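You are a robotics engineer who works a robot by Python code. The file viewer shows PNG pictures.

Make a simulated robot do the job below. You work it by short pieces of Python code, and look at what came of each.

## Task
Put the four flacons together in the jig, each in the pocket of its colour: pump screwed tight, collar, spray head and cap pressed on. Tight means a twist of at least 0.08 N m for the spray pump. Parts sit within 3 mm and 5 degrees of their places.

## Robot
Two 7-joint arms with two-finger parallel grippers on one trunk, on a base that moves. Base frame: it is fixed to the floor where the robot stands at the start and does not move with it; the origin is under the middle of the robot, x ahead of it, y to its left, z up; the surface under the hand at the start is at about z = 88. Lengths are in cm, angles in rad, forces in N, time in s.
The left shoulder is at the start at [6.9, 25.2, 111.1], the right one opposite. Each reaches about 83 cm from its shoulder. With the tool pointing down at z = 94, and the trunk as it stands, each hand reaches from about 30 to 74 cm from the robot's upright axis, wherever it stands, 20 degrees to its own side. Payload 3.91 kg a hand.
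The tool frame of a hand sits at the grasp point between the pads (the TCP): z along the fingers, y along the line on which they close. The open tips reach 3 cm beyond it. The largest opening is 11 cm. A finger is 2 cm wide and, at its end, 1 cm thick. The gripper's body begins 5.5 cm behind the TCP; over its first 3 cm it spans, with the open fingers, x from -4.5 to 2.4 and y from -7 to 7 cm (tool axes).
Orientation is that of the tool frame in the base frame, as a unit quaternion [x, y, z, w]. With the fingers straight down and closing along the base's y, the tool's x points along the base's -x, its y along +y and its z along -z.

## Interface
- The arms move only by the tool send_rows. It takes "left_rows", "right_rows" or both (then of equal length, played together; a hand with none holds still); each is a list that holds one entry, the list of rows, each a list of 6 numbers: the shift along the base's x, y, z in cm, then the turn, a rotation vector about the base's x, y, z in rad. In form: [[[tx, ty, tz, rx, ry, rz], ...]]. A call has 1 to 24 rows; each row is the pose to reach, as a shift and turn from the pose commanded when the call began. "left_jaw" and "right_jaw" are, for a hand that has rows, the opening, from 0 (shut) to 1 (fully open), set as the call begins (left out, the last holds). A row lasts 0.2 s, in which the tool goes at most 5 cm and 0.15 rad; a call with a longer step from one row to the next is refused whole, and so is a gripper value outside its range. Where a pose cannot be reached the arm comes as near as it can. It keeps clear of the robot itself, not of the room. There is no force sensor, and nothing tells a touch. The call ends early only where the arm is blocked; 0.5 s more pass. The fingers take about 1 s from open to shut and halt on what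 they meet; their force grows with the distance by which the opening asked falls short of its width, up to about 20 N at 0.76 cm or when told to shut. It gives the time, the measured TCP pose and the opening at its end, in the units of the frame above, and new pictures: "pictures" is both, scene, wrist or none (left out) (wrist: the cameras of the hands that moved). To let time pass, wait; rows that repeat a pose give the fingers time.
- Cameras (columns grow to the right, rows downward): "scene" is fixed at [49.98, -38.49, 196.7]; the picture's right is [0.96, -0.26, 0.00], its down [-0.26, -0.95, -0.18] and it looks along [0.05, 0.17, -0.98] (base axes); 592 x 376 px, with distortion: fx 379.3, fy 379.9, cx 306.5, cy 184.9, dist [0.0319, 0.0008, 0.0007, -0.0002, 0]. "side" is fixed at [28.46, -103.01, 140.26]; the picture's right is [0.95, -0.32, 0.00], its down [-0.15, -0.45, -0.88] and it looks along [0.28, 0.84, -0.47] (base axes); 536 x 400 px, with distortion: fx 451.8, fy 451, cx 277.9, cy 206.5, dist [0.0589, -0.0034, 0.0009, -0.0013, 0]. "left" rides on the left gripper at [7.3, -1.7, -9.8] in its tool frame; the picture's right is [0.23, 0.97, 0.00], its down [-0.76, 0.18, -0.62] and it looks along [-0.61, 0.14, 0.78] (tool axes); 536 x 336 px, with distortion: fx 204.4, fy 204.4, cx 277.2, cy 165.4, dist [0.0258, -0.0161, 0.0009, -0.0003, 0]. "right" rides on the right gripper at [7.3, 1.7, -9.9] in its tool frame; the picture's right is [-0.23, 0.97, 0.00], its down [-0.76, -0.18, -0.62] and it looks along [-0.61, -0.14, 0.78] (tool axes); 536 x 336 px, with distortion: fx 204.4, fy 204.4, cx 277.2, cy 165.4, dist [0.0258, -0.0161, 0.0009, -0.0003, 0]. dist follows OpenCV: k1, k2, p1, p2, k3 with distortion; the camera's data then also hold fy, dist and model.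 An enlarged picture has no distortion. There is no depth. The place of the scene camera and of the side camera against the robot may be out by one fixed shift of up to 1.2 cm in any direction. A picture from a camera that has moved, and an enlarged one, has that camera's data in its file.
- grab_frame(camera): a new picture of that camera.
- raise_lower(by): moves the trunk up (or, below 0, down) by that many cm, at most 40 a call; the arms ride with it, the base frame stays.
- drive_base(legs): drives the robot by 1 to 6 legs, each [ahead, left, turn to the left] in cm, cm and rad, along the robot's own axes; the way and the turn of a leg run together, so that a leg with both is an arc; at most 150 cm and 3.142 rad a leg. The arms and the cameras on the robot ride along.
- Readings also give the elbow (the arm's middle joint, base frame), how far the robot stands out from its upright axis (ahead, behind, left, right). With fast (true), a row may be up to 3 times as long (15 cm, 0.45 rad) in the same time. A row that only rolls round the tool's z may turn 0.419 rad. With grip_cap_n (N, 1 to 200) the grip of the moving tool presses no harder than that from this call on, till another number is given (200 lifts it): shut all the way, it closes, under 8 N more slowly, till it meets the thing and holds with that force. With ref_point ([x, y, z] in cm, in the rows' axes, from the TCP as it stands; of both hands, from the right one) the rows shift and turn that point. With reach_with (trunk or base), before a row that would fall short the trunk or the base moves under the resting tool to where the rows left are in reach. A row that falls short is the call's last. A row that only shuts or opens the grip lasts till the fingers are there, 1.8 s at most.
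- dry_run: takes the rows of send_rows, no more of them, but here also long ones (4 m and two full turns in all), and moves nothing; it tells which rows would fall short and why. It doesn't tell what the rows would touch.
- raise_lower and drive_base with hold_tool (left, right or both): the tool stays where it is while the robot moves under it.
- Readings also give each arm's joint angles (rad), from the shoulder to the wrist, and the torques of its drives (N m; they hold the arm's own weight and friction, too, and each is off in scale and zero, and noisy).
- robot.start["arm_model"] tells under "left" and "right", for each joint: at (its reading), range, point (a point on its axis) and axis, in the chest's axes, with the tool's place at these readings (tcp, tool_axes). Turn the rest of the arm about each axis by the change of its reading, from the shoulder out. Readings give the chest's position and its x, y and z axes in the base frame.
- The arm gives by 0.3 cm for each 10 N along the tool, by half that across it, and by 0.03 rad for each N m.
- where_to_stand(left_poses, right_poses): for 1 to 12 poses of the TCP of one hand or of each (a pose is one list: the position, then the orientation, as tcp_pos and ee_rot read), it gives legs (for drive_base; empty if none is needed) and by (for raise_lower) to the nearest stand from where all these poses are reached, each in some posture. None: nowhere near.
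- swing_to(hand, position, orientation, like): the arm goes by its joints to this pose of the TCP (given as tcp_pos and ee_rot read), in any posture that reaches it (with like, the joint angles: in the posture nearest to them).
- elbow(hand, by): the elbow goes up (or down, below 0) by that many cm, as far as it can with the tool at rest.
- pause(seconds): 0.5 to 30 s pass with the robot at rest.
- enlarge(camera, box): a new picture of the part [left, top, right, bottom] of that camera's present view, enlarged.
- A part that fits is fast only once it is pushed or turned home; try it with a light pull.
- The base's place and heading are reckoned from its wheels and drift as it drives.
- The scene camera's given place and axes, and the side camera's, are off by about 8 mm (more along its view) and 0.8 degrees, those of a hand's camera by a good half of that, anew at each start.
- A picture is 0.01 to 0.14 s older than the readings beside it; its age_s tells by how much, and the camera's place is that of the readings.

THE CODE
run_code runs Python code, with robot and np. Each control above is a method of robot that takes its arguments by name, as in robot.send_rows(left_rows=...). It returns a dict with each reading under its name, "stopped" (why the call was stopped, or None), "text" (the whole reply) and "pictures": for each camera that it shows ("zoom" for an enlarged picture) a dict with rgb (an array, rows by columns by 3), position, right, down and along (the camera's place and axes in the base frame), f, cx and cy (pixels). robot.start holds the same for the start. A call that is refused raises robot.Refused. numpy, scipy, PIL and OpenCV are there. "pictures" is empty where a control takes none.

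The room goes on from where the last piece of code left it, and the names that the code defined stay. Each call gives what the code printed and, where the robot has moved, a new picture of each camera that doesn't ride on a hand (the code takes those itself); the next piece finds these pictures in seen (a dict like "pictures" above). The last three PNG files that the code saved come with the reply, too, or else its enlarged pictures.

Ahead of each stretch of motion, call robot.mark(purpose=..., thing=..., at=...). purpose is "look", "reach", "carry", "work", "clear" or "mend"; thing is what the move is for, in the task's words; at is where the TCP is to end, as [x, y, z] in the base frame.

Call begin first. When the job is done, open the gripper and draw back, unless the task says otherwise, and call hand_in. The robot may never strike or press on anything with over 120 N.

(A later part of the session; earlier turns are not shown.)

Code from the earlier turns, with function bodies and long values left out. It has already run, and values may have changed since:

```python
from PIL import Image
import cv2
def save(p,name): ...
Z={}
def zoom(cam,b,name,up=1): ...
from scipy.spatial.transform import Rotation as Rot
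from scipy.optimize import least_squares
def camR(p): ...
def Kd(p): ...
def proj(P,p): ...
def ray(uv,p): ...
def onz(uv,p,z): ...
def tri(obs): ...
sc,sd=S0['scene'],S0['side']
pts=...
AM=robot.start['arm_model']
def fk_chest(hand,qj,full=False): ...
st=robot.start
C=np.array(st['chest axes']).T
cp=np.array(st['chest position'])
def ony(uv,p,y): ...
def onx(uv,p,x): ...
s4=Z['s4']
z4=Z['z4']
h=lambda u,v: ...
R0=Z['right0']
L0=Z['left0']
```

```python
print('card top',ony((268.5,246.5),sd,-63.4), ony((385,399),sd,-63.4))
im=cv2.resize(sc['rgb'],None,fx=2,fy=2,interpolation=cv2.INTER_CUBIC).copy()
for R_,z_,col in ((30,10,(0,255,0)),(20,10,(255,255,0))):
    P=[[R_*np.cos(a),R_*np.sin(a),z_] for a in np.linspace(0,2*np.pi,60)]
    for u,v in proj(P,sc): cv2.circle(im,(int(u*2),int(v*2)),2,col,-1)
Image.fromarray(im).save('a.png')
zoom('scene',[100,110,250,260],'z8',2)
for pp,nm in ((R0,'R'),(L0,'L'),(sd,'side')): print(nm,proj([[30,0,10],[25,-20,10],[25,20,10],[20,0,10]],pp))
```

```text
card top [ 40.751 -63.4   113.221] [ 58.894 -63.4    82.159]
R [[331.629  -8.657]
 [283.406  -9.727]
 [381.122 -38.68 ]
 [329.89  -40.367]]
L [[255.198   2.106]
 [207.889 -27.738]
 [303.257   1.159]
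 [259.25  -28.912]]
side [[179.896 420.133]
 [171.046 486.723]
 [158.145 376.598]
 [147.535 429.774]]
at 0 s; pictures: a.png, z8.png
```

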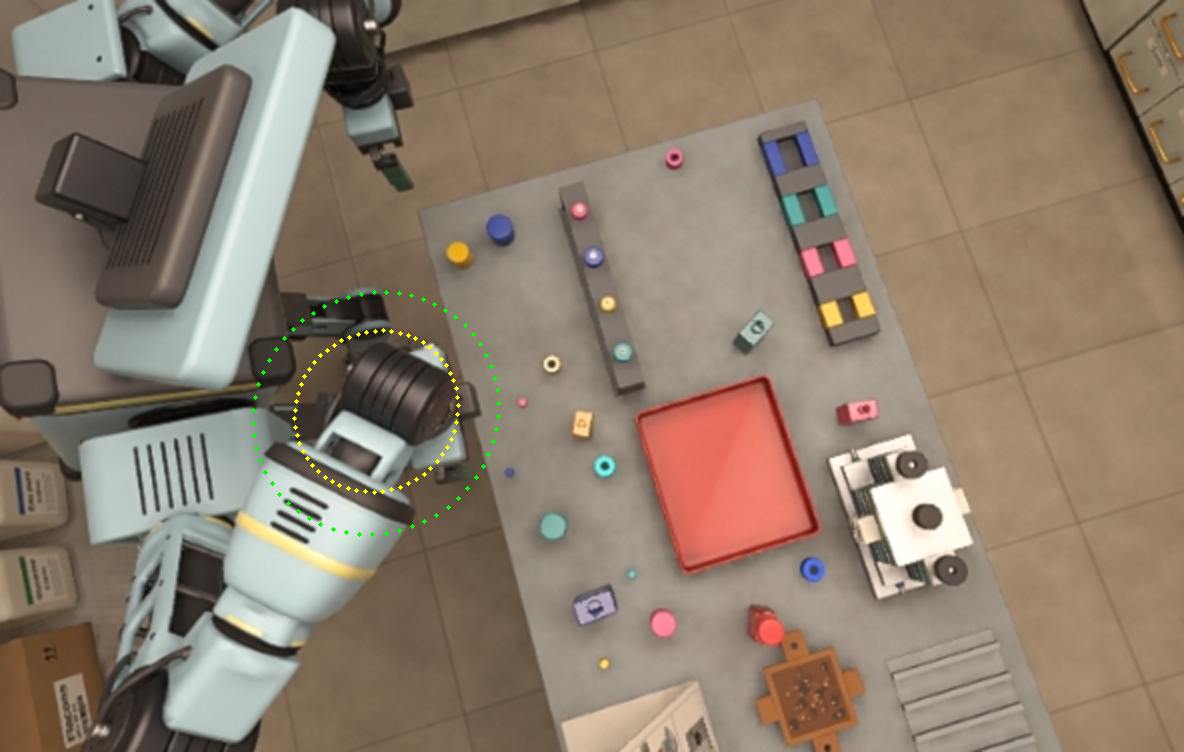

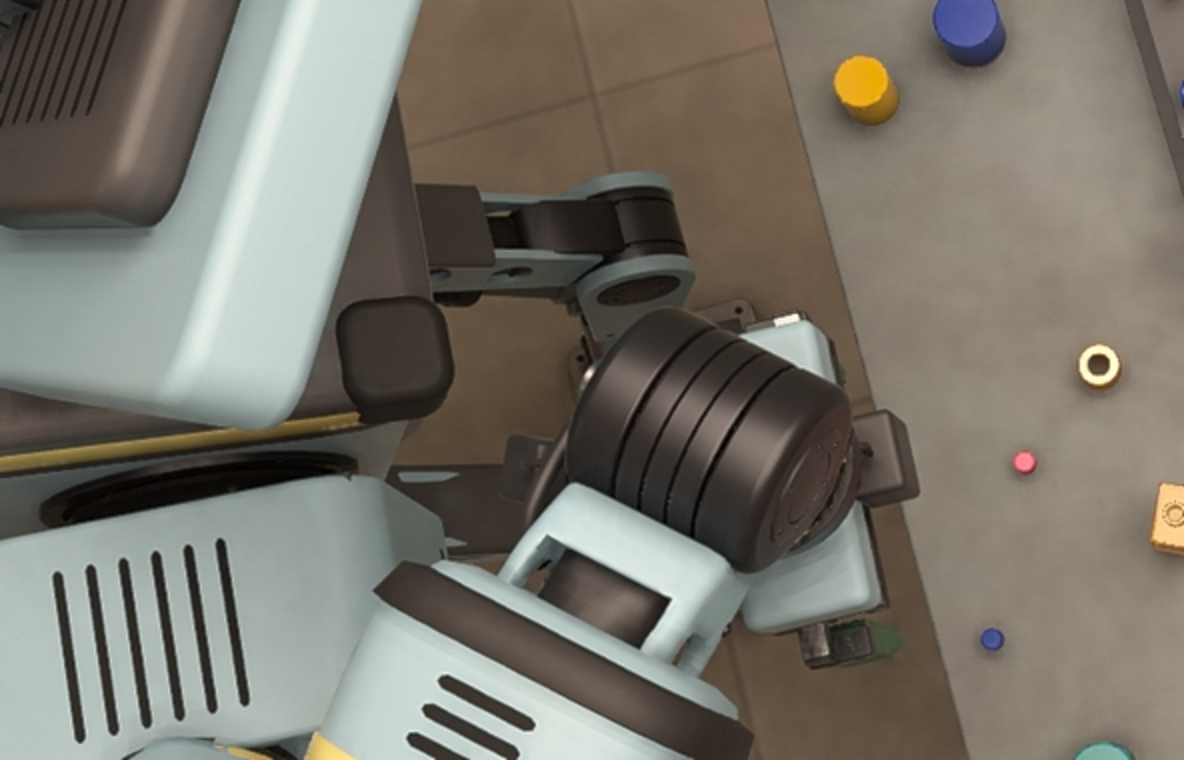

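```python
def rodr(a,t):
    K=np.array([[0,-a[2],a[1]],[a[2],0,-a[0]],[-a[1],a[0],0]]); return np.eye(3)+np.sin(t)*K+(1-np.cos(t))*K@K
_M={h_:(np.array([np.array(a)/np.linalg.norm(a) for a in AM[h_]['axis']]),np.array(AM[h_]['point']),np.array(AM[h_]['at']),np.array(AM[h_]['range']),np.array(AM[h_]['tcp']),np.array(AM[h_]['tool_axes']).T) for h_ in AM}
def fkc(hand,qj):
    A,Pp,at,rg,tc,ta=_M[hand]; R=np.eye(3);t=np.zeros(3);pts=np.zeros((7,3));axs=np.zeros((7,3))
    for i in range(7):
        pts[i]=R@Pp[i]+t;axs[i]=R@A[i];Ri=rodr(A[i],qj[i]-at[i]);t=R@(Pp[i]-Ri@Pp[i])+t;R=R@Ri
    return R@tc+t,R@ta,pts,axs
def ik(hand,Pc,Rc,q0,it=60,marg=0.05,center=0.0):
    rg=_M[hand][3];lo=rg[:,0]+marg;hi=rg[:,1]-marg;qj=np.clip(np.array(q0,float),lo,hi)
    for k in range(it):
        P,R,pts,axs=fkc(hand,qj)
        e=np.r_[Pc-P,20*cv2.Rodrigues(Rc@R.T)[0][:,0]]
        if np.linalg.norm(e)<0.02: break
        J=np.vstack([np.cross(axs,P-pts).T,20*axs.T])
        free=np.ones(7,bool)
        for _ in range(3):
            Jf=J*free; dq=Jf.T@np.linalg.solve(Jf@Jf.T+1.0*np.eye(6),e)
            bad=((qj<=lo+1e-6)&(dq<0))|((qj>=hi-1e-6)&(dq>0))
            if not bad.any(): break
            free&=~bad
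        m=np.abs(dq).max()
        if m>0.4: dq*=0.4/m
        qj=np.clip(qj+dq,lo,hi)
    return qj,np.linalg.norm(e)
def Rdown(yaw): return Rot.from_euler('z',yaw).as_matrix()@np.diag([-1.,1,-1])
def Qd(yaw): return list(Rot.from_matrix(Rdown(yaw)).as_quat())
import time
t0=time.time()
for x in (60,65,68,70,72,74):
    r=robot.where_to_stand(left_poses=[[x,25.2,100]+Qd(0)]); print(x,r['text'].replace('\n',' '))
print(time.time()-t0)
for P in ([80,-5,100],[85,-5,100],[89.5,-5,100],[89.5,-20,100],[80,-40,100],[85,-40,100],[89.5,-40,100],[93,-40,100]):
    for hd in ('left','right'):
        r=robot.where_to_stand(**{hd+'_poses':[P+Qd(0)]}); print(P,hd,r['text'].replace('\n',' '))
print(time.time()-t0)
```

```text
60 legs: [[0.0, 0.0, -0.262]] by: 0.0
65 legs: [[7.5, -7.5, 0.0]] by: 0.0
68 legs: [[0.0, 0.0, -0.524]] by: 0.0
70 legs: [[7.5, -7.5, 0.0], [0.0, 0.0, -0.262]] by: 0.0
72 legs: [[7.5, -7.5, 0.0], [0.0, 0.0, -0.524]] by: 0.0
74 legs: [[7.5, -7.5, 0.0], [0.0, 0.0, -0.524]] by: 0.0
2.0524117946624756
[80, -5, 100] left legs: [[22.5, -30.0, 0.0]] by: 0.0
[80, -5, 100] right legs: [[7.5, -7.5, 0.0], [0.0, 0.0, 1.047]] by: 0.0
[85, -5, 100] left legs: [[15.0, -22.5, 0.0], [0.0, 0.0, -0.524]] by: 0.0
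[85, -5, 100] right legs: [[37.5, 45.0, 0.0]] by: 0.0
[89.5, -5, 100] left legs: [[15.0, -22.5, 0.0], [0.0, 0.0, -1.047]] by: 10.0
[89.5, -5, 100] right legs: [[45.0, 45.0, 0.0]] by: 0.0
[89.5, -20, 100] left legs: [[15.0, -22.5, 0.0], [0.0, 0.0, -1.047]] by: 10.0
[89.5, -20, 100] right legs: [[52.5, 37.5, 0.0]] by: 0.0
[80, -40, 100] left legs: [[22.5, -37.5, 0.0], [0.0, 0.0, -0.262]] by: 0.0
[80, -40, 100] right legs: [[22.5, -30.0, 0.0], [0.0, 0.0, 0.262]] by: 0.0
[85, -40, 100] left legs: [[22.5, -45.0, 0.0], [0.0, 0.0, -0.262]] by: 0.0
[85, -40, 100] right legs: [[22.5, -30.0, 0.0], [0.0, 0.0, 0.262]] by: 0.0
[89.5, -40, 100] left legs: [[15.0, -37.5, 0.0], [0.0, 0.0, -1.047]] by: 0.0
[89.5, -40, 100] right legs: [[15.0, -22.5, 0.0], [0.0, 0.0, 1.047]] by: 0.0
[93, -40, 100] left legs: [[15.0, -37.5, 0.0], [0.0, 0.0, -1.047]] by: 0.0
[93, -40, 100] right legs: [[15.0, -30.0, 0.0], [0.0, 0.0, 1.047]] by: 0.0
10.166659832000732
at 0 s; pictures: scene, side
```

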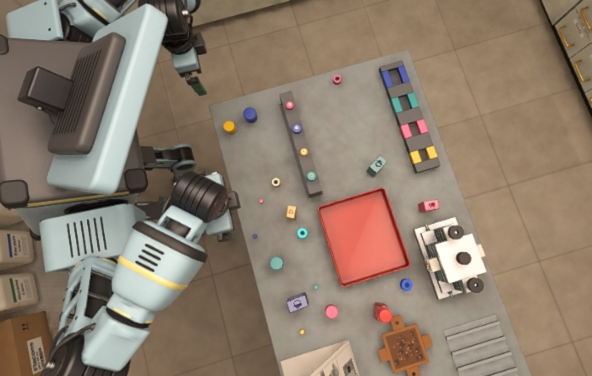

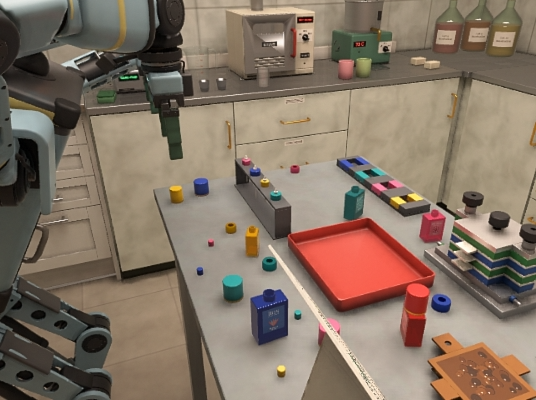

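```python
P0={k:tri([(a,sc),(b,sd)])[0] for k,(a,b) in pts.items()}
SZ={'scene':(592,376),'side':(536,400),'left':(536,336),'right':(536,336)}
def zoom_at(cam,P,pic,mag=6.0):
    W,H=SZ[cam];u,v=proj(P,pic)[0];w=W/mag/2;hh=H/mag/2
    u=min(max(u,w),W-w);v=min(max(v,hh),H-hh)
    r=robot.enlarge(camera=cam,box=[float(u-w),float(v-hh),float(u+w),float(v+hh)])
    return r['pictures']['zoom']
V={}
for k,P in P0.items():
    Pc=P.copy(); 
    if k[0]=='b': Pc[2]=92
    V[k]={'scene':zoom_at('scene',Pc,sc),'side':zoom_at('side',Pc,sd)}
    for c,pp in (('right',R0),('left',L0)):
        u,v=proj(Pc,pp)[0]
        if 5<u<531 and 5<v<215: V[k][c]=zoom_at(c,Pc,pp)
def crop(p,P,half,scale=1):
    u,v=proj(P,p)[0];im=Image.fromarray(p['rgb']).crop((int(u-half),int(v-half),int(u+half),int(v+half)))
    return im.resize((int(2*half*scale),int(2*half*scale)),Image.BICUBIC)
def sheet(ims,n,name):
    w=max(i.width for i in ims);hh=max(i.height for i in ims)
    S=Image.new('RGB',(w*n,hh*((len(ims)+n-1)//n)))
    for i,im in enumerate(ims): S.paste(im,((i%n)*w,(i//n)*hh))
    S.save(name)
sheet([crop(V[t+c]['side'],P0[t+c]-[0,0,0.8],60,2.5) for t in ('p','col','h') for c in 'YPTB'],4,'a.png')
sheet([crop(V[t+c]['scene'],P0[t+c]-[0,0,0.8],50,3) for t in ('p','col','h') for c in 'YPTB'],4,'b.png')
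sheet([crop(V[t+c]['side'],[*P0[t+c][:2],91.5],190,1) for t in ('b','cap') for c in 'YPTB'],4,'c.png')
print({k:list(v) for k,v in V.items()}, V['pY']['side']['f'],V['pY']['scene']['f'])
```

```text
{'capY': ['scene', 'side', 'right', 'left'], 'capB': ['scene', 'side', 'right', 'left'], 'capT': ['scene', 'side', 'right'], 'capP': ['scene', 'side', 'right'], 'colY': ['scene', 'side', 'right', 'left'], 'colT': ['scene', 'side', 'right', 'left'], 'colP': ['scene', 'side', 'right', 'left'], 'colB': ['scene', 'side'], 'hP': ['scene', 'side', 'right', 'left'], 'hB': ['scene', 'side', 'right'], 'hT': ['scene', 'side', 'right'], 'hY': ['scene', 'side', 'right', 'left'], 'bY': ['scene', 'side', 'right', 'left'], 'bB': ['scene', 'side', 'right'], 'bT': ['scene', 'side'], 'bP': ['scene', 'side'], 'pP': ['scene', 'side', 'right', 'left'], 'pB': ['scene', 'side', 'right', 'left'], 'pY': ['scene', 'side', 'right', 'left'], 'pT': ['scene', 'side', 'right', 'left']} 2681.0 2274.9
at 0 s; pictures: a.png, b.png, c.png
```

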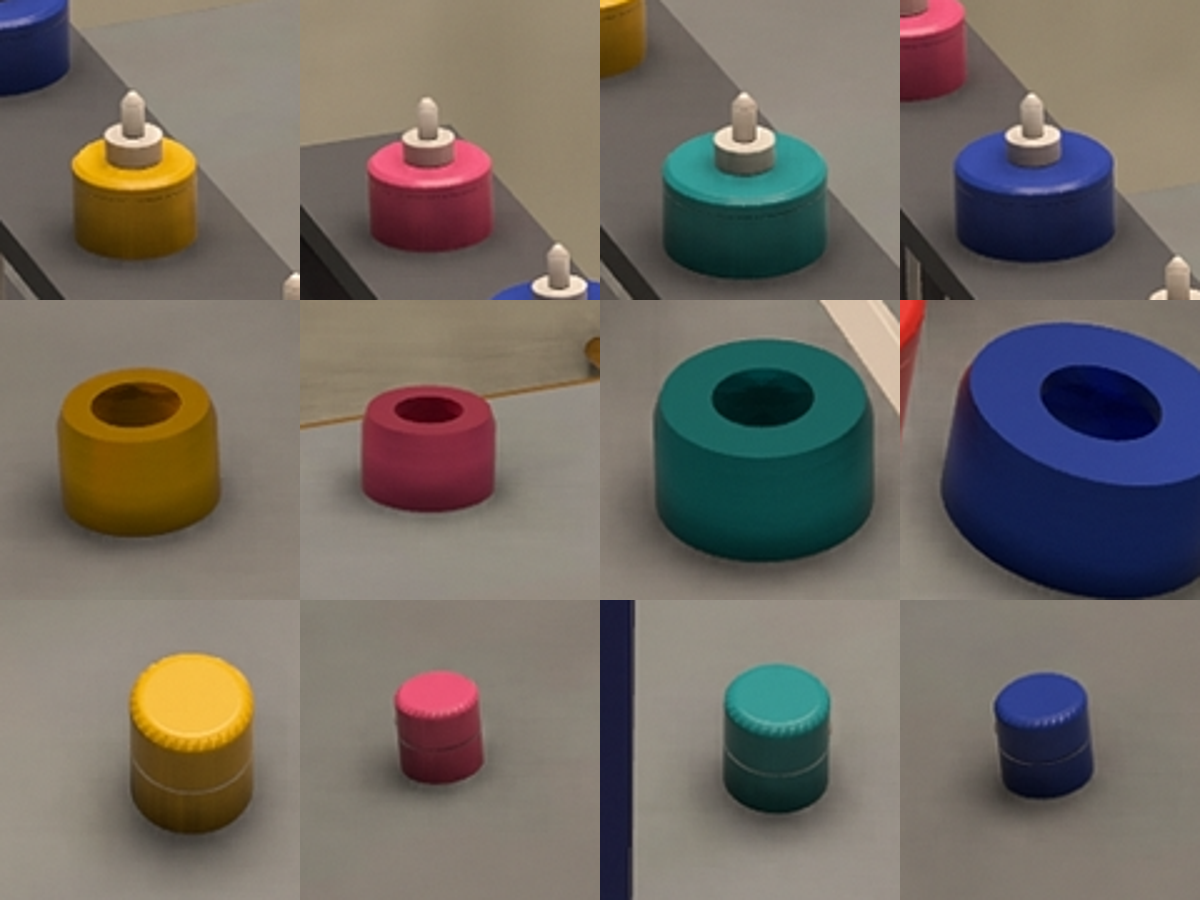

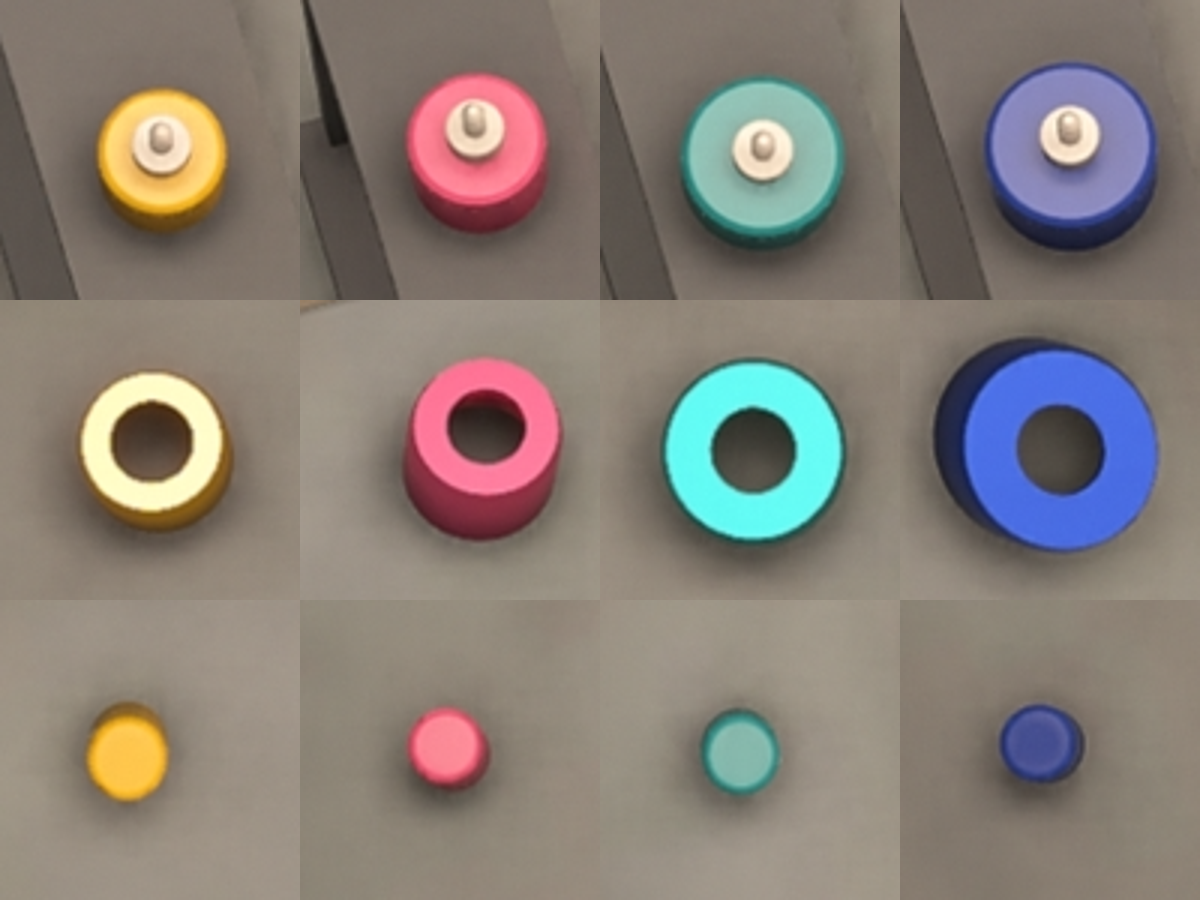

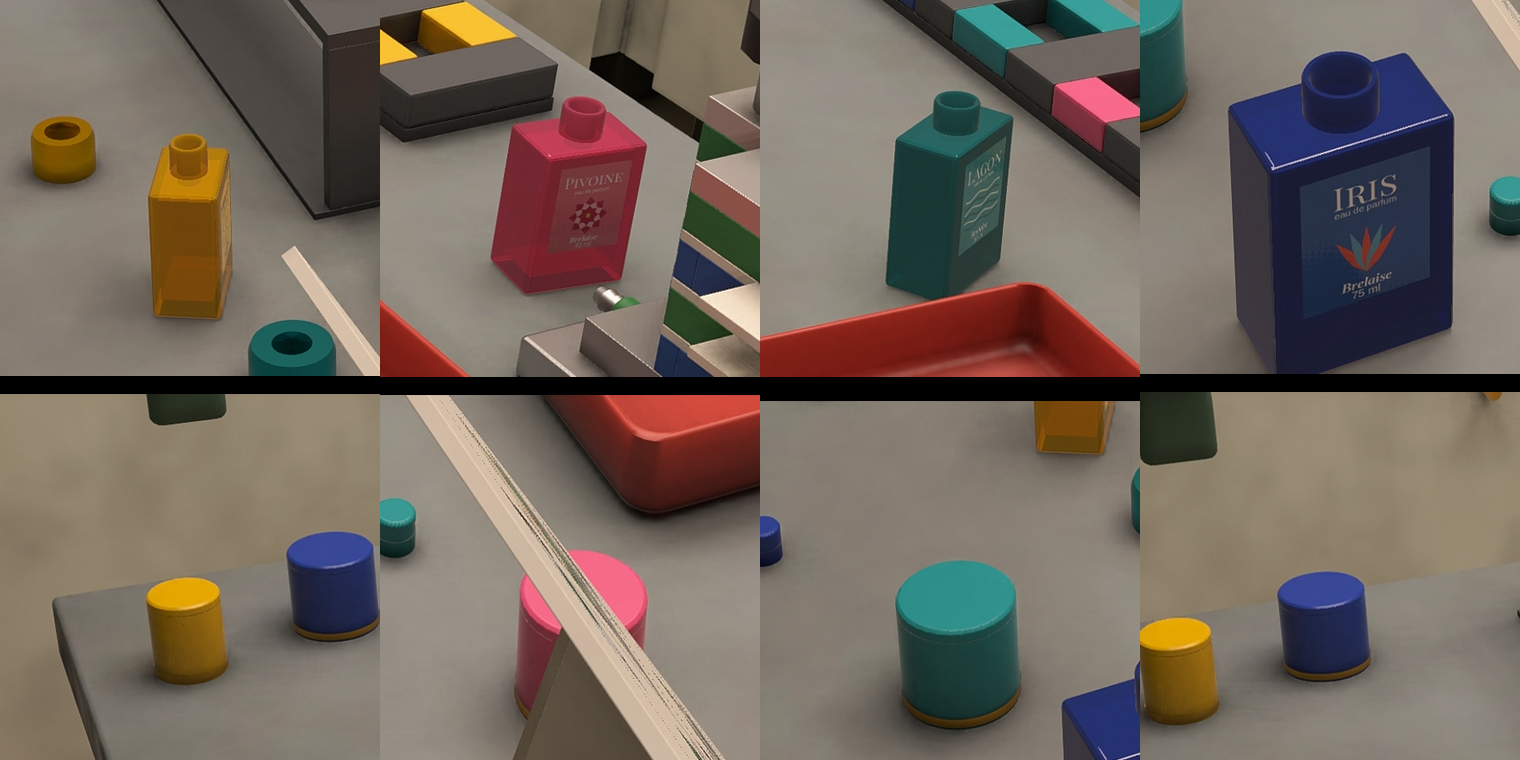

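```python
from scipy.spatial import ConvexHull
from scipy.ndimage import map_coordinates, gaussian_filter
TH=np.linspace(0,2*np.pi,120,endpoint=False);CS=np.c_[np.cos(TH),np.sin(TH)]
def circ(c,r,z): return np.c_[c[0]+r*CS[:,0],c[1]+r*CS[:,1],np.full(len(TH),z)]
def rev(c,prof): return np.vstack([circ(c,r,z) for r,z in prof])
def cyl(c,r,z0,hh,f=0.1): return rev(c,[(r,z0),(r,z0+hh-f),(r-0.3*f,z0+hh-0.3*f),(r-f,z0+hh)])
def pj(X,cam):
    Q=(X-cam['o'])@cam['R'].T
    return Q[:,:2]/Q[:,2:3]*cam['f']+cam['c']
def mkcam(p,d=np.zeros(6)):
    R=camR(p); return dict(o=np.array(p['position'],float)+R.T@d[:3],R=Rot.from_rotvec(d[3:]).as_matrix().T@R,f=p['f'],c=np.array([p['cx'],p['cy']]))
def fimg(p):
    if 'F' not in p: p['F']=gaussian_filter(p['rgb'].astype(np.float32),(0.7,0.7,0))
    return p['F']
def samp(p,pts):
    F=fimg(p); return np.stack([map_coordinates(F[...,k],[pts[...,1],pts[...,0]],order=1,mode='nearest') for k in range(3)],-1)
def hullsamples(uv,step=3.0):
    H=uv[ConvexHull(uv).vertices];H2=np.roll(H,-1,0);L=np.linalg.norm(H2-H,axis=1);S=np.r_[0,np.cumsum(L)]
    n=int(np.clip(S[-1]/step,24,200));s=(np.arange(n)+.5)*S[-1]/n;i=np.searchsorted(S,s)-1
    T=(H2-H)[i]/L[i,None];Pm=H[i]+T*(s-S[i])[:,None];return Pm,np.c_[T[:,1],-T[:,0]]
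def edges(p,Pm,N,rng=5,chroma=2.0,minG=2.0):
    s=np.arange(-rng,rng+.01,0.25);T=np.c_[-N[:,1],N[:,0]]
    I=sum(samp(p,Pm[:,None]+N[:,None]*s[None,:,None]+T[:,None]*t) for t in (-1.2,0,1.2))/3
    G=(I[:,4:]-I[:,:-4]);s2=s[2:-2];Y=G.mean(-1,keepdims=True)
    g=np.sqrt(Y[...,0]**2+chroma**2*((G-Y)**2).mean(-1))
    k=np.argmax(g*np.exp(-0.5*(s2/(rng*0.9))**2),1);k=np.clip(k,2,len(s2)-3);ii=np.arange(len(k))
    for _ in range(4): k=np.clip(k+(g[ii,k+1]>g[ii,k])*1-(g[ii,k-1]>g[ii,k])*1,2,len(s2)-3)
    a,b,c=g[ii,k-2],g[ii,k],g[ii,k+2];den=np.minimum(a-2*b+c,-1e-6);off=np.clip(0.25*(a-c)/den,-.5,.5)
    M=Pm+N*(s2[k]+off)[:,None];Hh,W=p['rgb'].shape[:2]
    ok=(b>minG)&(k>2)&(k<len(s2)-3)&(M[:,0]>2)&(M[:,1]>2)&(M[:,0]<W-3)&(M[:,1]<Hh-3)
    return M,ok
def supres(X,cam,M,N): return (M*N).sum(1)-(pj(X,cam)@N.T).max(0)
HUE={'Y':21,'P':171,'T':88,'B':115}
def seg(p,c,uv):
    hsv=cv2.cvtColor(p['rgb'],cv2.COLOR_RGB2HSV).astype(int);dh=np.abs((hsv[...,0]-HUE[c]+90)%180-90)
    m=((dh<(9 if c in 'YP' else 14))&(hsv[...,1]>(110 if c=='Y' else 60))).astype(np.uint8)
    m=cv2.morphologyEx(m,cv2.MORPH_CLOSE,np.ones((3,3)))
    n,lab,stt,cen=cv2.connectedComponentsWithStats(m)
    best=min([i for i in range(1,n) if stt[i,4]>60],key=lambda i:np.linalg.norm(cen[i]-uv))
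    ys,xs=np.nonzero(lab==best);return np.c_[xs,ys].astype(float)
def drawhull(im,uv,col,sc_=1,off=(0,0),dots=True):
    Pm,_=hullsamples(uv,2.5)
    for u,v in Pm: cv2.circle(im,(int(round(((u-off[0]+.5)*sc_-.5)*8)),int(round(((v-off[1]+.5)*sc_-.5)*8))),5,col,-1,cv2.LINE_AA,3)
def overlay(p,cam,Xs,scale=3,pad=12,extra=None,size=None):
    uvs=[pj(X,cam) for X in Xs];A=np.vstack(uvs);lo=np.floor(A.min(0)-pad).astype(int);hi=np.ceil(A.max(0)+pad).astype(int)
    if size: scale=size/max(hi-lo)
    im=Image.fromarray(p['rgb']).crop((*lo,*hi));im=np.array(im.resize((int(im.width*scale),int(im.height*scale)),Image.BICUBIC))
    for uv in uvs: drawhull(im,uv,(0,255,0),scale,lo)
    if extra is not None:
        for u,v in extra: cv2.circle(im,(int((u-lo[0]+.5)*scale),int((v-lo[1]+.5)*scale)),1,(255,0,0),-1)
    return Image.fromarray(im)
use={'capY':'scene side right left','capB':'scene side right left','capT':'scene side right','capP':'scene','colY':'scene side right left','colT':'scene side right','colP':'scene side','colB':'scene side',
'hP':'scene side right left','hB':'scene side right','hT':'scene side','hY':'scene side right','pP':'scene side right','pB':'scene side','pY':'scene side','pT':'scene side right left'}
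keys=list(use)
init={'cap':(1.7,3.5),'col':(1.3,1.7),'h':(0.6,1.2),'p':(1.1,1.2)}
x0=np.r_[np.zeros(24),87.2,95.5,np.concatenate([[*P0[k][:2],*init[k[:-1]]] for k in keys])]
CI={'scene':0,'side':6,'right':12,'left':18}
def partX(x,k):
    i=26+4*keys.index(k);t=k[:-1];c=x[i:i+2];r,hh=x[i+2:i+4];z0=x[25] if t=='p' else x[24]
    if t=='col': return rev(c,[(r,z0),(r,z0+hh-0.3),(r-0.08,z0+hh)])
    return cyl(c,r,z0,hh,0.12)
OB=[]
for k in keys:
    for c in use[k].split():
        p=V[k][c];pts_=seg(p,k[-1],proj(P0[k]-[0,0,.7],p)[0]);Pm,N=hullsamples(pts_)
        M,ok=edges(p,Pm+0.5*N,N,4)
        if k[0]=='p':
            d=proj([P0[k],P0[k]+[0,0,1]],p);d=d[1]-d[0]
            if c!='scene': ok&=(N@d/np.linalg.norm(d))<0.85
        OB.append((k,c,M[ok],N[ok]))
def resBA(x):
    out=[]
    for k,c,M,N in OB: out.append(supres(partX(x,k),mkcam(V[k][c],x[CI[c]:CI[c]+6]),M,N)/0.5*np.sqrt(12/len(M)))
    pri=np.r_[[.6,.6,.9],[.009]*3,[.6,.6,.9],[.009]*3,[.3]*3,[.005]*3,[.3]*3,[.005]*3]
    return np.r_[np.concatenate(out),x[:24]/pri]
t0=time.time();s=least_squares(resBA,x0,loss='soft_l1',x_scale='jac',max_nfev=25);xb=s.x;print(time.time()-t0,s.cost)
print(xb[:24].reshape(4,6),xb[24:26])
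for i,k in enumerate(keys): print(k,xb[26+4*i:30+4*i],[(c,round(float(np.sqrt(np.mean(supres(partX(xb,k),mkcam(V[k][c],xb[CI[c]:CI[c]+6]),M,N)**2))),2)) for kk,c,M,N in OB if kk==k])
sheet([overlay(V[k][c],mkcam(V[k][c],xb[CI[c]:CI[c]+6]),[partX(xb,k)],size=190,extra=M) for k,c,M,N in OB],8,'a.png')
```

```text
18.315165042877197 1433.4404667572253
[[ 0.241 -0.473  0.056 -0.011 -0.    -0.018]
 [ 0.2    0.273  0.01  -0.     0.003  0.005]
 [-0.093 -0.202  0.089 -0.002 -0.004 -0.002]
 [-0.144  0.105 -0.311  0.002 -0.007  0.001]] [87.293 94.871]
capY [37.465  1.782  1.536  3.535] [('scene', 0.66), ('side', 0.53), ('right', 0.69), ('left', 0.8)]
capB [44.188  4.122  1.806  3.593] [('scene', 1.64), ('side', 2.86), ('right', 2.03), ('left', 3.76)]
capT [ 41.829 -39.543   1.708   3.666] [('scene', 1.77), ('side', 3.49), ('right', 1.6)]
capP [ 53.204 -55.505   1.588   4.101] [('scene', 1.38)]
colY [ 46.789 -17.227   1.186   1.572] [('scene', 12.66), ('side', 0.39), ('right', 7.98), ('left', 0.62)]
colT [ 50.673 -33.285   1.421   1.62 ] [('scene', 1.48), ('side', 0.63), ('right', 0.71)]
colP [72.164  9.053  1.283  1.603] [('scene', 0.71), ('side', 0.18)]
colB [ 75.123 -53.984   1.529   1.641] [('scene', 0.81), ('side', 0.48)]
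hP [ 41.39  -21.516   0.583   1.222] [('scene', 1.27), ('side', 0.5), ('right', 0.65), ('left', 0.45)]
hB [ 37.387 -30.772   0.588   1.189] [('scene', 0.73), ('side', 0.39), ('right', 1.02)]
hT [ 50.74  -48.533   0.575   1.233] [('scene', 0.72), ('side', 0.38)]
hY [ 44.166 -58.894   0.578   1.239] [('scene', 0.91), ('side', 0.43), ('right', 0.4)]
pP [55.84   1.646  1.054  1.304] [('scene', 0.52), ('side', 0.42), ('right', 0.35)]
pB [56.149 -5.372  1.283  1.315] [('scene', 0.73), ('side', 0.28)]
pY [ 56.445 -12.328   0.945   1.316] [('scene', 0.57), ('side', 0.43)]
pT [ 56.746 -19.348   1.193   1.319] [('scene', 1.25), ('side', 0.28), ('right', 0.42), ('left', 0.41)]
at 0 s; pictures: a.png
```

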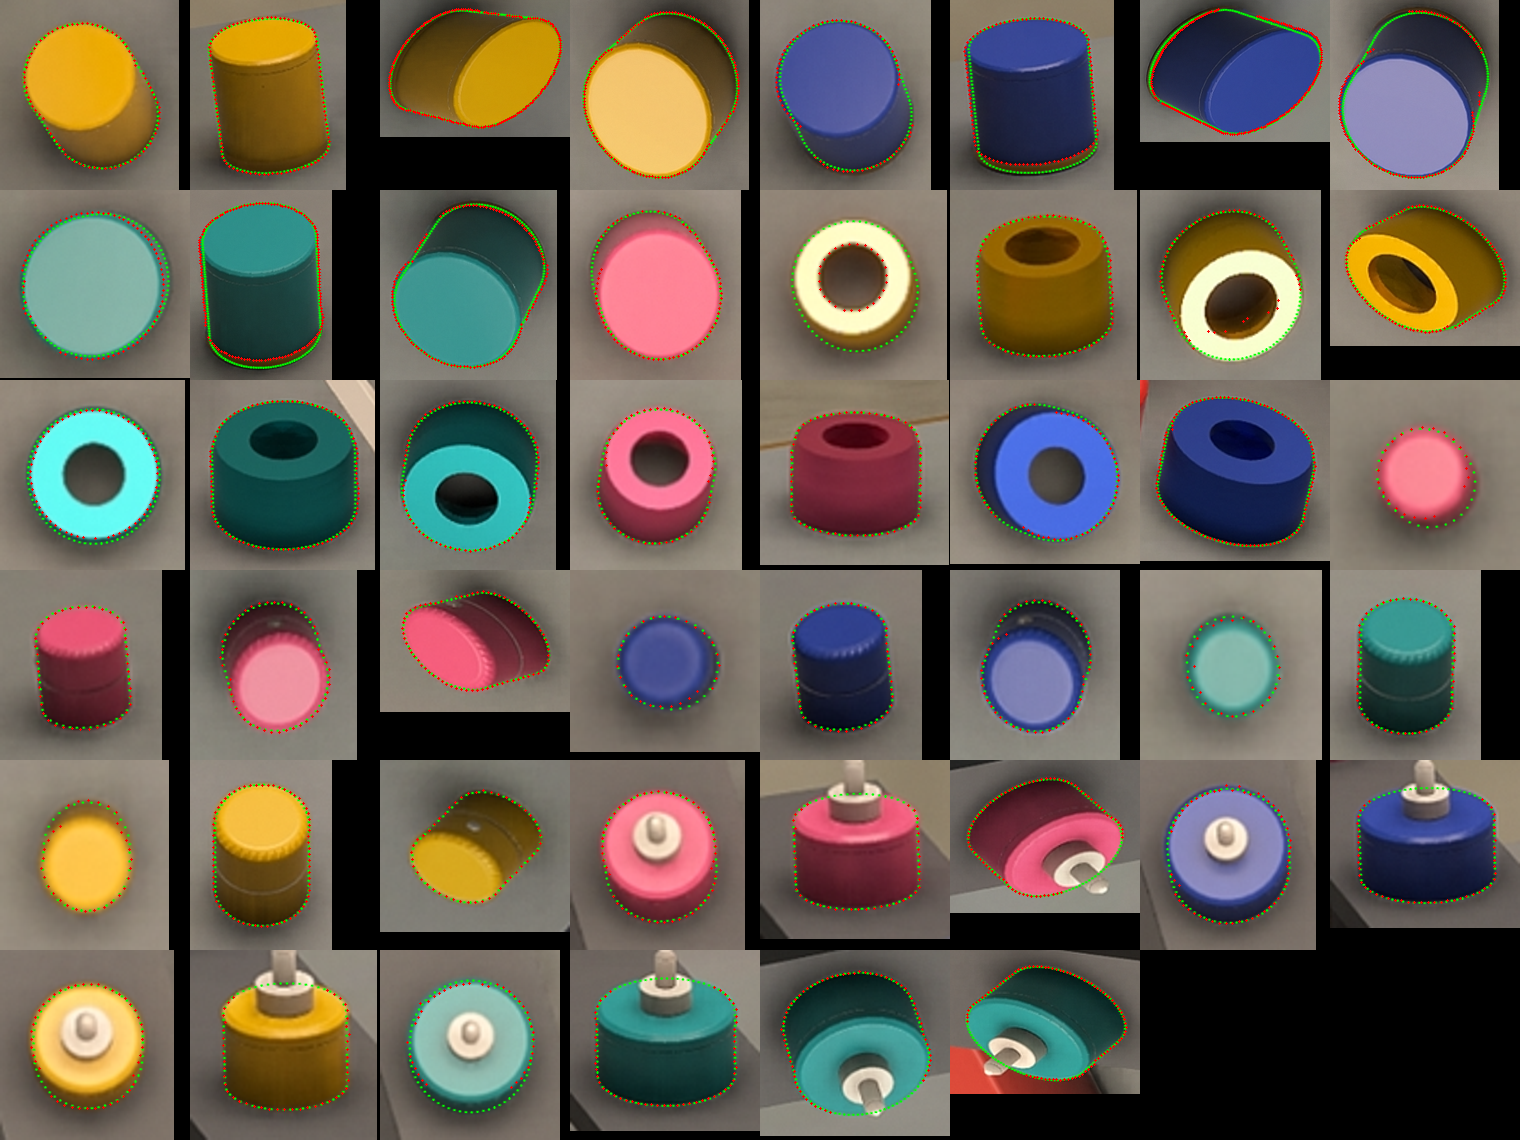

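```python
def R2(a): return np.array([[np.cos(a),-np.sin(a)],[np.sin(a),np.cos(a)]])
def rect(c,a,hx,hy,z): return np.c_[np.array([[hx,hy],[-hx,hy],[-hx,-hy],[hx,-hy]])@R2(a).T+np.array(c[:2]),np.full(4,z)]
def box(c,a,hx,hy,z0,z1,f=0.06):
    return np.vstack([rect(c,a,hx,hy-f,z0),rect(c,a,hx-f,hy,z0),rect(c,a,hx,hy-f,z1-f),rect(c,a,hx-f,hy,z1-f),rect(c,a,hx-f,hy-f,z1)])
def camray(uv,cam):
    v=cam['R'].T@np.r_[(np.array(uv)-cam['c'])/cam['f'],1]; return v/np.linalg.norm(v)
def conz(uv,cam,z):
    v=camray(uv,cam); return cam['o']+v*(z-cam['o'][2])/v[2]
def ctri(obs):
    A=np.zeros((3,3));b=np.zeros(3)
    for uv,cam in obs:
        v=camray(uv,cam);M=np.eye(3)-np.outer(v,v);A+=M;b+=M@cam['o']
    X=np.linalg.solve(A,b); return X,[round(float(np.linalg.norm(np.cross(X-cam['o'],camray(uv,cam)))),3) for uv,cam in obs]
cs=lambda p:mkcam(p,xb[0:6]); cd=lambda p:mkcam(p,xb[6:12])
print(ctri([(h(538,487),cs(Z['z7'])),(h(541,417),cd(Z['s2']))]),ctri([(h(860,539),cs(Z['z7'])),(h(776,426),cd(Z['s2']))]),ctri([(h(378,204),cs(Z['z6'])),(h(180,150),cd(Z['s2']))]))
blk={'B':('z6',[(378,204),(452,185),(515,371),(443,391)],[(568,151),(641,131),(708,316),(637,336)]),'T':('z6',[(490,522),(567,501),(627,668),(553,691)],[(681,468),(757,447),(817,614),(742,636)]),
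'P':('z7',[(424,166),(507,143),(560,294),(479,319)],[(614,113),(696,89),(750,239),(668,263)]),'Y':('z7',[(538,487),(625,462),(672,595),(584,620)],[(726,432),(812,406),(860,539),(774,564)])}
for c,(n,a,b) in blk.items():
    A=np.array([conz(h(*u),cs(Z[n]),89.8) for u in a]);B=np.array([conz(h(*u),cs(Z[n]),89.8) for u in b])
    pk=np.array([A[1],A[2],B[3],B[0]]);print(c,pk.mean(0),np.linalg.norm(A[1]-B[0]),np.linalg.norm(A[2]-B[3]),np.linalg.norm(A[1]-A[2]),np.linalg.norm(B[0]-B[3]),np.linalg.norm(A[0]-B[1]))
sheet([crop(V['b'+c]['scene'],[*P0['b'+c][:2],91.5],100,2) for c in 'YPTB']+[crop(V['b'+c]['right'],[*P0['b'+c][:2],91.5],160,1.25) for c in 'YB']+[crop(V['bY']['left'],[*P0['bY'][:2],91.5],160,1.25)],4,'a.png')
```

```text
(array([ 86.721, -18.451,  89.495]), [0.028, 0.028]) (array([ 93.967, -21.604,  89.449]), [0.04, 0.04]) (array([85.717,  7.685, 89.338]), [0.023, 0.023])
B [89.167  5.016 89.8  ] 3.121900408653147 3.2524524090416906 5.19908595461821 5.224069808780952 7.041935798248664
T [89.543 -3.525 89.8  ] 3.026108656487238 3.021661119556005 4.579907549068924 4.618156251452994 7.067598560580263
P [ 89.903 -11.918  89.8  ] 2.7900039329475814 2.8057564321883643 4.023866122973444 4.011605197736041 7.098647750461093
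Y [ 90.26  -20.102  89.8  ] 2.6155018986030143 2.634024100481137 3.462789639929676 3.450486770131932 7.09236734643998
at 0 s; pictures: a.png
```

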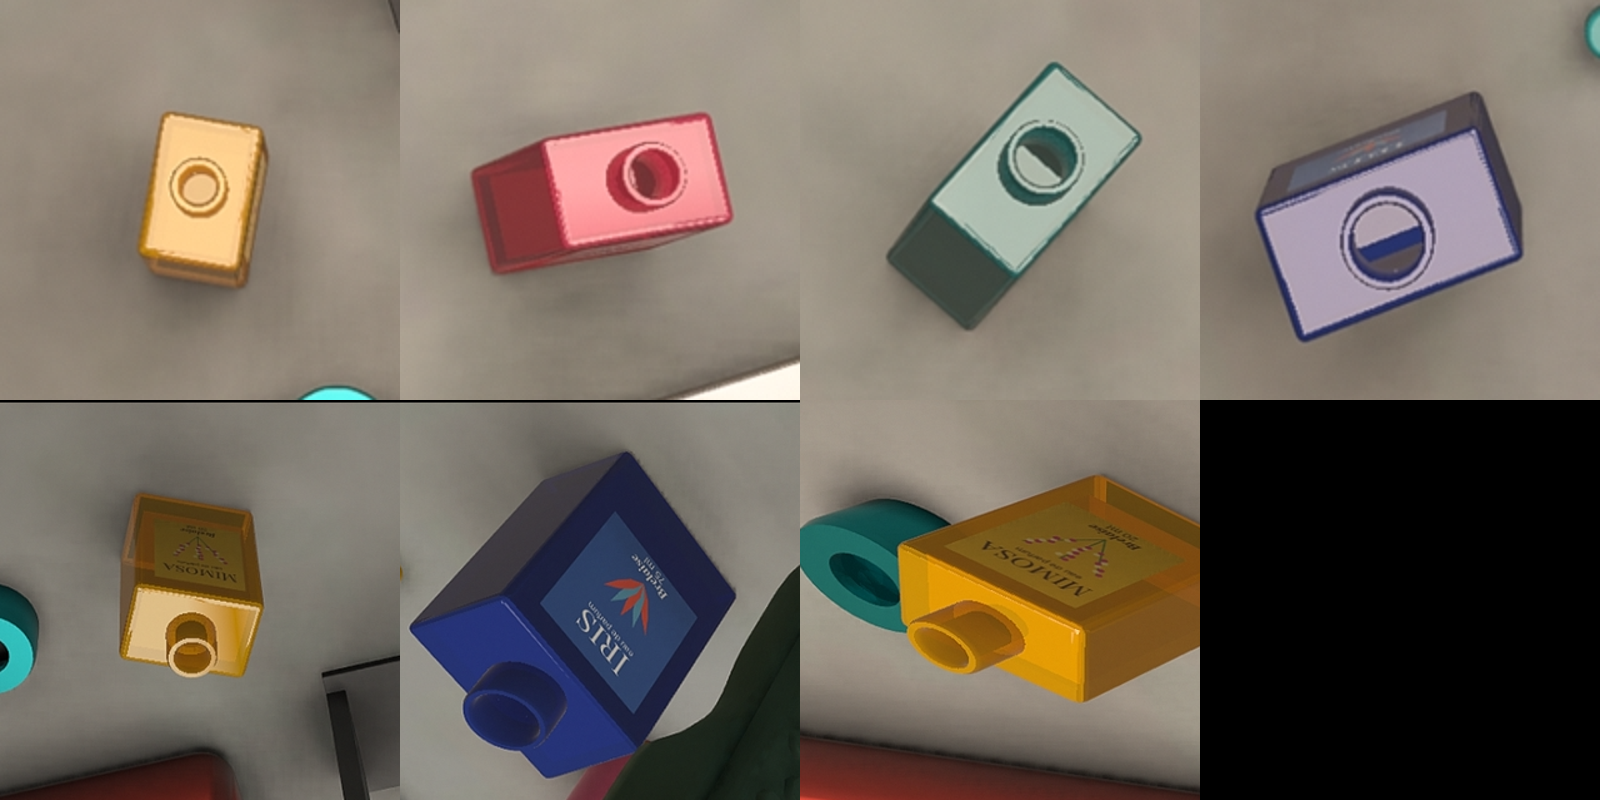

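```python
from scipy.sparse import lil_matrix
G={'c_scene':xb[0:6].copy(),'c_side':xb[6:12].copy(),'c_right':xb[12:18].copy(),'c_left':xb[18:24].copy(),'zt':xb[24:25].copy(),'zr':xb[25:26].copy()}
for i,k in enumerate(keys): G[k]=xb[26+4*i:28+4*i].copy();G['d'+k]=xb[28+4*i:30+4*i].copy()
# bottles: pose x,y,yaw(long axis = local y) ; dims hx,hy,h ; neck r,h,rin
topc={'Y':[(163,112),(263,125),(240,268),(138,254)],'P':[(143,139),(310,112),(335,222),(166,250)],'T':[(254,60),(343,136),(218,278),(129,203)],'B':[(55,211),(279,126),(325,258),(101,343)]}
for c,hh,nr in zip('YPTB',(5.2,6.3,7.0,7.0),(0.65,0.75,0.9,1.0)):
    p=V['b'+c]['scene'];u,v=proj([*P0['b'+c][:2],91.5],p)[0];o=np.array([int(u-100),int(v-100)])
    Q=np.array([conz(o+np.array(h(*t)),cs(p),87.3+hh) for t in topc[c]]);e1=Q[1]-Q[0];e2=Q[2]-Q[1]
    if np.linalg.norm(e1)>np.linalg.norm(e2): e1,e2=e2,e1
    G['b'+c]=np.r_[Q.mean(0)[:2],(np.arctan2(e2[1],e2[0])-np.pi/2+np.pi/2)%np.pi-np.pi/2];G['db'+c]=np.array([np.linalg.norm(e1)/2,np.linalg.norm(e2)/2,hh]);G['dn'+c]=np.array([nr,1.1,nr-0.15])
    print(c,G['b'+c],G['db'+c])
G['jig']=np.array([89.72,-7.63,0.043]);G['jz']=np.array([2.1,3.55])
for c,s_,a,b in zip('BTPY',(12.66,4.11,-4.29,-12.48),(1.6,1.5,1.4,1.3),(2.6,2.3,2.0,1.73)): G['j'+c]=np.array([s_,a,b])
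def pocket(g,c): return g['jig'][:2]+R2(g['jig'][2])@[0,g['j'+c][0]]
def shape(g,k):
    t,c=k[:-1],k[-1];zt=g['zt'][0]
    if t=='cap': r,hh=g['d'+k];b=0 if c=='Y' else 0.3;return cyl(g[k],r,zt+b,hh-b,0.12)
    if t=='col': r,hh=g['d'+k];return rev(g[k],[(r,zt),(r,zt+hh-0.3),(r-0.08,zt+hh)])
    if t=='h': r,hh=g['d'+k];return cyl(g[k],r,zt,hh,0.12)
    if t=='p': r,hh=g['d'+k];return cyl(g[k],r,g['zr'][0],hh,0.12)
    if t=='b': d=g['db'+c];return box(g[k][:2],g[k][2],d[0],d[1],zt,zt+d[2],0.07)
    if t=='n': d=g['dn'+c];z=zt+g['db'+c][2];return rev(g['b'+c],[(d[0],z),(d[0],z+d[1])])
    if t in('jl','jr'):
        s_,a,b=g['j'+c];W=g['jz'][1];sg=-1 if t=='jl' else 1
        return rect(g['jig'][:2]+R2(g['jig'][2])@[sg*(W+a)/2,s_],g['jig'][2],(W-a)/2,b,zt+g['jz'][0])
def deps(k):
    t,c=k[:-1],k[-1]
    if t in('cap','col','h'): return [k,'d'+k,'zt']
    if t=='p': return [k,'d'+k,'zr']
    if t=='b': return [k,'d'+k,'zt']
    if t=='n': return ['b'+c,'db'+c,'dn'+c,'zt']
    return ['jig','jz','j'+c,'zt']
PRI={'c_scene':np.r_[[.6,.6,.9],[.009]*3],'c_side':np.r_[[.6,.6,.9],[.009]*3],'c_right':np.r_[[.3]*3,[.005]*3],'c_left':np.r_[[.3]*3,[.005]*3]}
def solve(g,terms,free,nfev=15):
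    # terms: list of (fun(g)->residuals, deps)
    idx={};n=0
    for k in free: idx[k]=slice(n,n+len(g[k]));n+=len(g[k])
    x=np.concatenate([g[k] for k in free])
    def put(x):
        gg=dict(g)
        for k in free: gg[k]=x[idx[k]]
        return gg
    def f(x): gg=put(x);return np.concatenate([t(gg) for t,_ in terms])
    def jac(x):
        gg=put(x);rows=[]
        for t,d in terms:
            r0=t(gg);J=np.zeros((len(r0),n))
            for k in set(d):
                if k in idx:
                    for j in range(len(gg[k])):
                        g2=dict(gg);v=gg[k].copy();v[j]+=1e-5;g2[k]=v;J[:,idx[k].start+j]=(t(g2)-r0)/1e-5
            rows.append(J)
        return np.vstack(rows)
    s=least_squares(f,x,jac,loss='soft_l1',x_scale='jac',max_nfev=nfev)
    for k in free: g[k]=s.x[idx[k]].copy()
    try:
        cov=np.linalg.inv(s.jac.T@s.jac+1e-9*np.eye(n));sdv={k:np.sqrt(np.diag(cov))[idx[k]] for k in free}
    except Exception: sdv=None
    return s,sdv
def prior(k,mu,sg): 
    mu=np.array(mu,float).copy();return (lambda g:(g[k]-mu)/sg,[k])
def eterm(shp,dep,camf,M,N,sig=0.5):
    w=np.sqrt(min(1,16/max(len(M),1)))/sig
    return (lambda g:supres(shp(g),camf(g),M,N)*w,dep)
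obsl=[(k,c,V[k][c]) for k in keys for c in use[k].split()]
obsl+=[('b'+c,cam,V['b'+c][cam]) for c in 'YPTB' for cam in ('scene','side')]+[('bY','right',V['bY']['right']),('bB','right',V['bB']['right'])]
obsl+=[(t+c,'scene',Z['z6' if c in 'BT' else 'z7']) for c in 'BTPY' for t in('jl','jr')]+[(t+c,'side',Z['s2']) for c in 'BTPY' for t in('jl','jr')]
def build(obsl,rng):
    T=[];MM=[]
    for k,c,p in obsl:
        camf=lambda g,p=p,c=c:mkcam(p,g['c_'+c]);Pm,N=hullsamples(pj(shape(G,k),camf(G)))
        M,ok=edges(p,Pm,N,rng if k[0]=='b' else min(rng,3))
        if k[0]=='p' and c!='scene':
            d=proj([P0[k],P0[k]+[0,0,1]],p);d=d[1]-d[0];ok&=(N@d/np.linalg.norm(d))<0.85
        MM.append((M[ok],N[ok]));T.append(eterm(lambda g,k=k:shape(g,k),deps(k)+['c_'+c],camf,M[ok],N[ok]))
    return T,MM
free=[k for k in G if not k.startswith('dn')]
for k in ('capB','capT','capP'): G['d'+k][1]=3.6
t0=time.time()
for rng in (14,8,4,3):
    T,MM=build(obsl,rng);s,sdv=solve(G,T+[prior(k,np.zeros(6),PRI[k]) for k in PRI],free,8);print(rng,s.cost,time.time()-t0)
for k in G: print(k,G[k],sdv.get(k))
sheet([overlay(p,mkcam(p,G['c_'+c]),[shape(G,k)],size=250,extra=M) for (k,c,p),(M,N) in zip(obsl,MM) if k[0] in 'bj'][:24],6,'a.png')
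```

```text
Y [ 49.088 -27.019  -0.402] [1.16  1.662 5.2  ]
P [ 86.708 -34.705   1.484] [1.269 1.935 6.3  ]
T [ 75.652 -20.282  -0.977] [1.341 2.237 7.   ]
B [ 45.041 -50.852  -1.467] [1.466 2.581 7.   ]
14 2505.3868007442584 0.5917627811431885
8 1348.2610939651424 1.094442367553711
4 817.7893853294717 1.5484645366668701
3 563.5659143637021 2.1452972888946533
c_scene [ 0.476 -0.601 -0.191 -0.012 -0.002 -0.02 ] [0.302 0.278 0.523 0.001 0.001 0.003]
c_side [ 0.519  0.308 -0.184 -0.     0.     0.005] [0.408 0.311 0.587 0.    0.003 0.002]
c_right [-0.211 -0.094  0.077  0.    -0.002 -0.004] [0.263 0.214 0.259 0.001 0.002 0.003]
c_left [-0.196  0.018 -0.428  0.    -0.004  0.   ] [0.311 0.218 0.282 0.001 0.002 0.003]
zt [87.229] [0.38]
zr [94.838] [0.342]
capY [37.412  1.796] [0.251 0.292]
dcapY [1.539 3.6  ] [0.011 0.027]
capB [44.122  4.14 ] [0.268 0.303]
dcapB [1.857 3.599] [0.013 0.026]
capT [ 41.898 -39.597] [0.261 0.3  ]
dcapT [1.744 3.635] [0.012 0.027]
capP [ 53.295 -55.56 ] [0.315 0.374]
dcapP [1.626 4.139] [0.017 0.207]
colY [ 46.821 -17.235] [0.264 0.266]
dcolY [1.198 1.594] [0.009 0.014]
colT [ 50.732 -33.339] [0.283 0.289]
dcolT [1.432 1.628] [0.011 0.016]
colP [72.175  9.163] [0.391 0.351]
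dcolP [1.296 1.6  ] [0.011 0.022]
colB [ 75.281 -54.025] [0.413 0.391]
dcolB [1.548 1.609] [0.011 0.018]
hP [ 41.41  -21.548] [0.249 0.263]
dhP [0.594 1.22 ] [0.005 0.013]
hB [ 37.408 -30.842] [0.244 0.274]
dhB [0.596 1.217] [0.005 0.015]
hT [ 50.836 -48.602] [0.297 0.341]
dhT [0.588 1.221] [0.006 0.016]
hY [ 44.272 -59.004] [0.292 0.384]
dhY [0.589 1.23 ] [0.005 0.015]
pP [55.847  1.707] [0.307 0.305]
dpP [1.064 1.312] [0.008 0.019]
pB [56.161 -5.336] [0.304 0.288]
dpB [1.287 1.311] [0.011 0.034]
pY [ 56.478 -12.295] [0.302 0.278]
dpY [0.958 1.306] [0.009 0.031]
pT [ 56.793 -19.357] [0.303 0.276]
dpT [1.206 1.312] [0.009 0.016]
bY [ 49.109 -27.048  -0.434] [0.274 0.275 0.01 ]
dbY [1.155 1.67  4.999] [0.015 0.013 0.036]
dnY [0.65 1.1  0.5 ] None
bP [ 86.984 -34.702   1.438] [0.465 0.347 0.009]
dbP [1.277 1.949 6.129] [0.017 0.016 0.047]
dnP [0.75 1.1  0.6 ] None
bT [ 75.834 -20.216  -1.019] [0.398 0.306 0.01 ]
dbT [1.347 2.206 6.948] [0.018 0.019 0.055]
dnT [0.9  1.1  0.75] None
bB [ 45.125 -50.884  -1.509] [0.282 0.346 0.005]
dbB [1.451 2.592 7.124] [0.014 0.018 0.053]
dnB [1.   1.1  0.85] None
jig [ 90.099 -11.361   0.046] [  646.902 14028.661     0.004]
jz [2.141 3.571] [0.021 0.025]
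jB [16.709  1.611  2.607] [14043.569     0.013     0.02 ]
jT [8.09  1.513 2.315] [14043.569     0.013     0.018]
jP [-0.344  1.407  2.023] [14043.569     0.012     0.016]
jY [-8.584  1.306  1.726] [14043.569     0.012     0.013]
at 0 s; pictures: a.png
```

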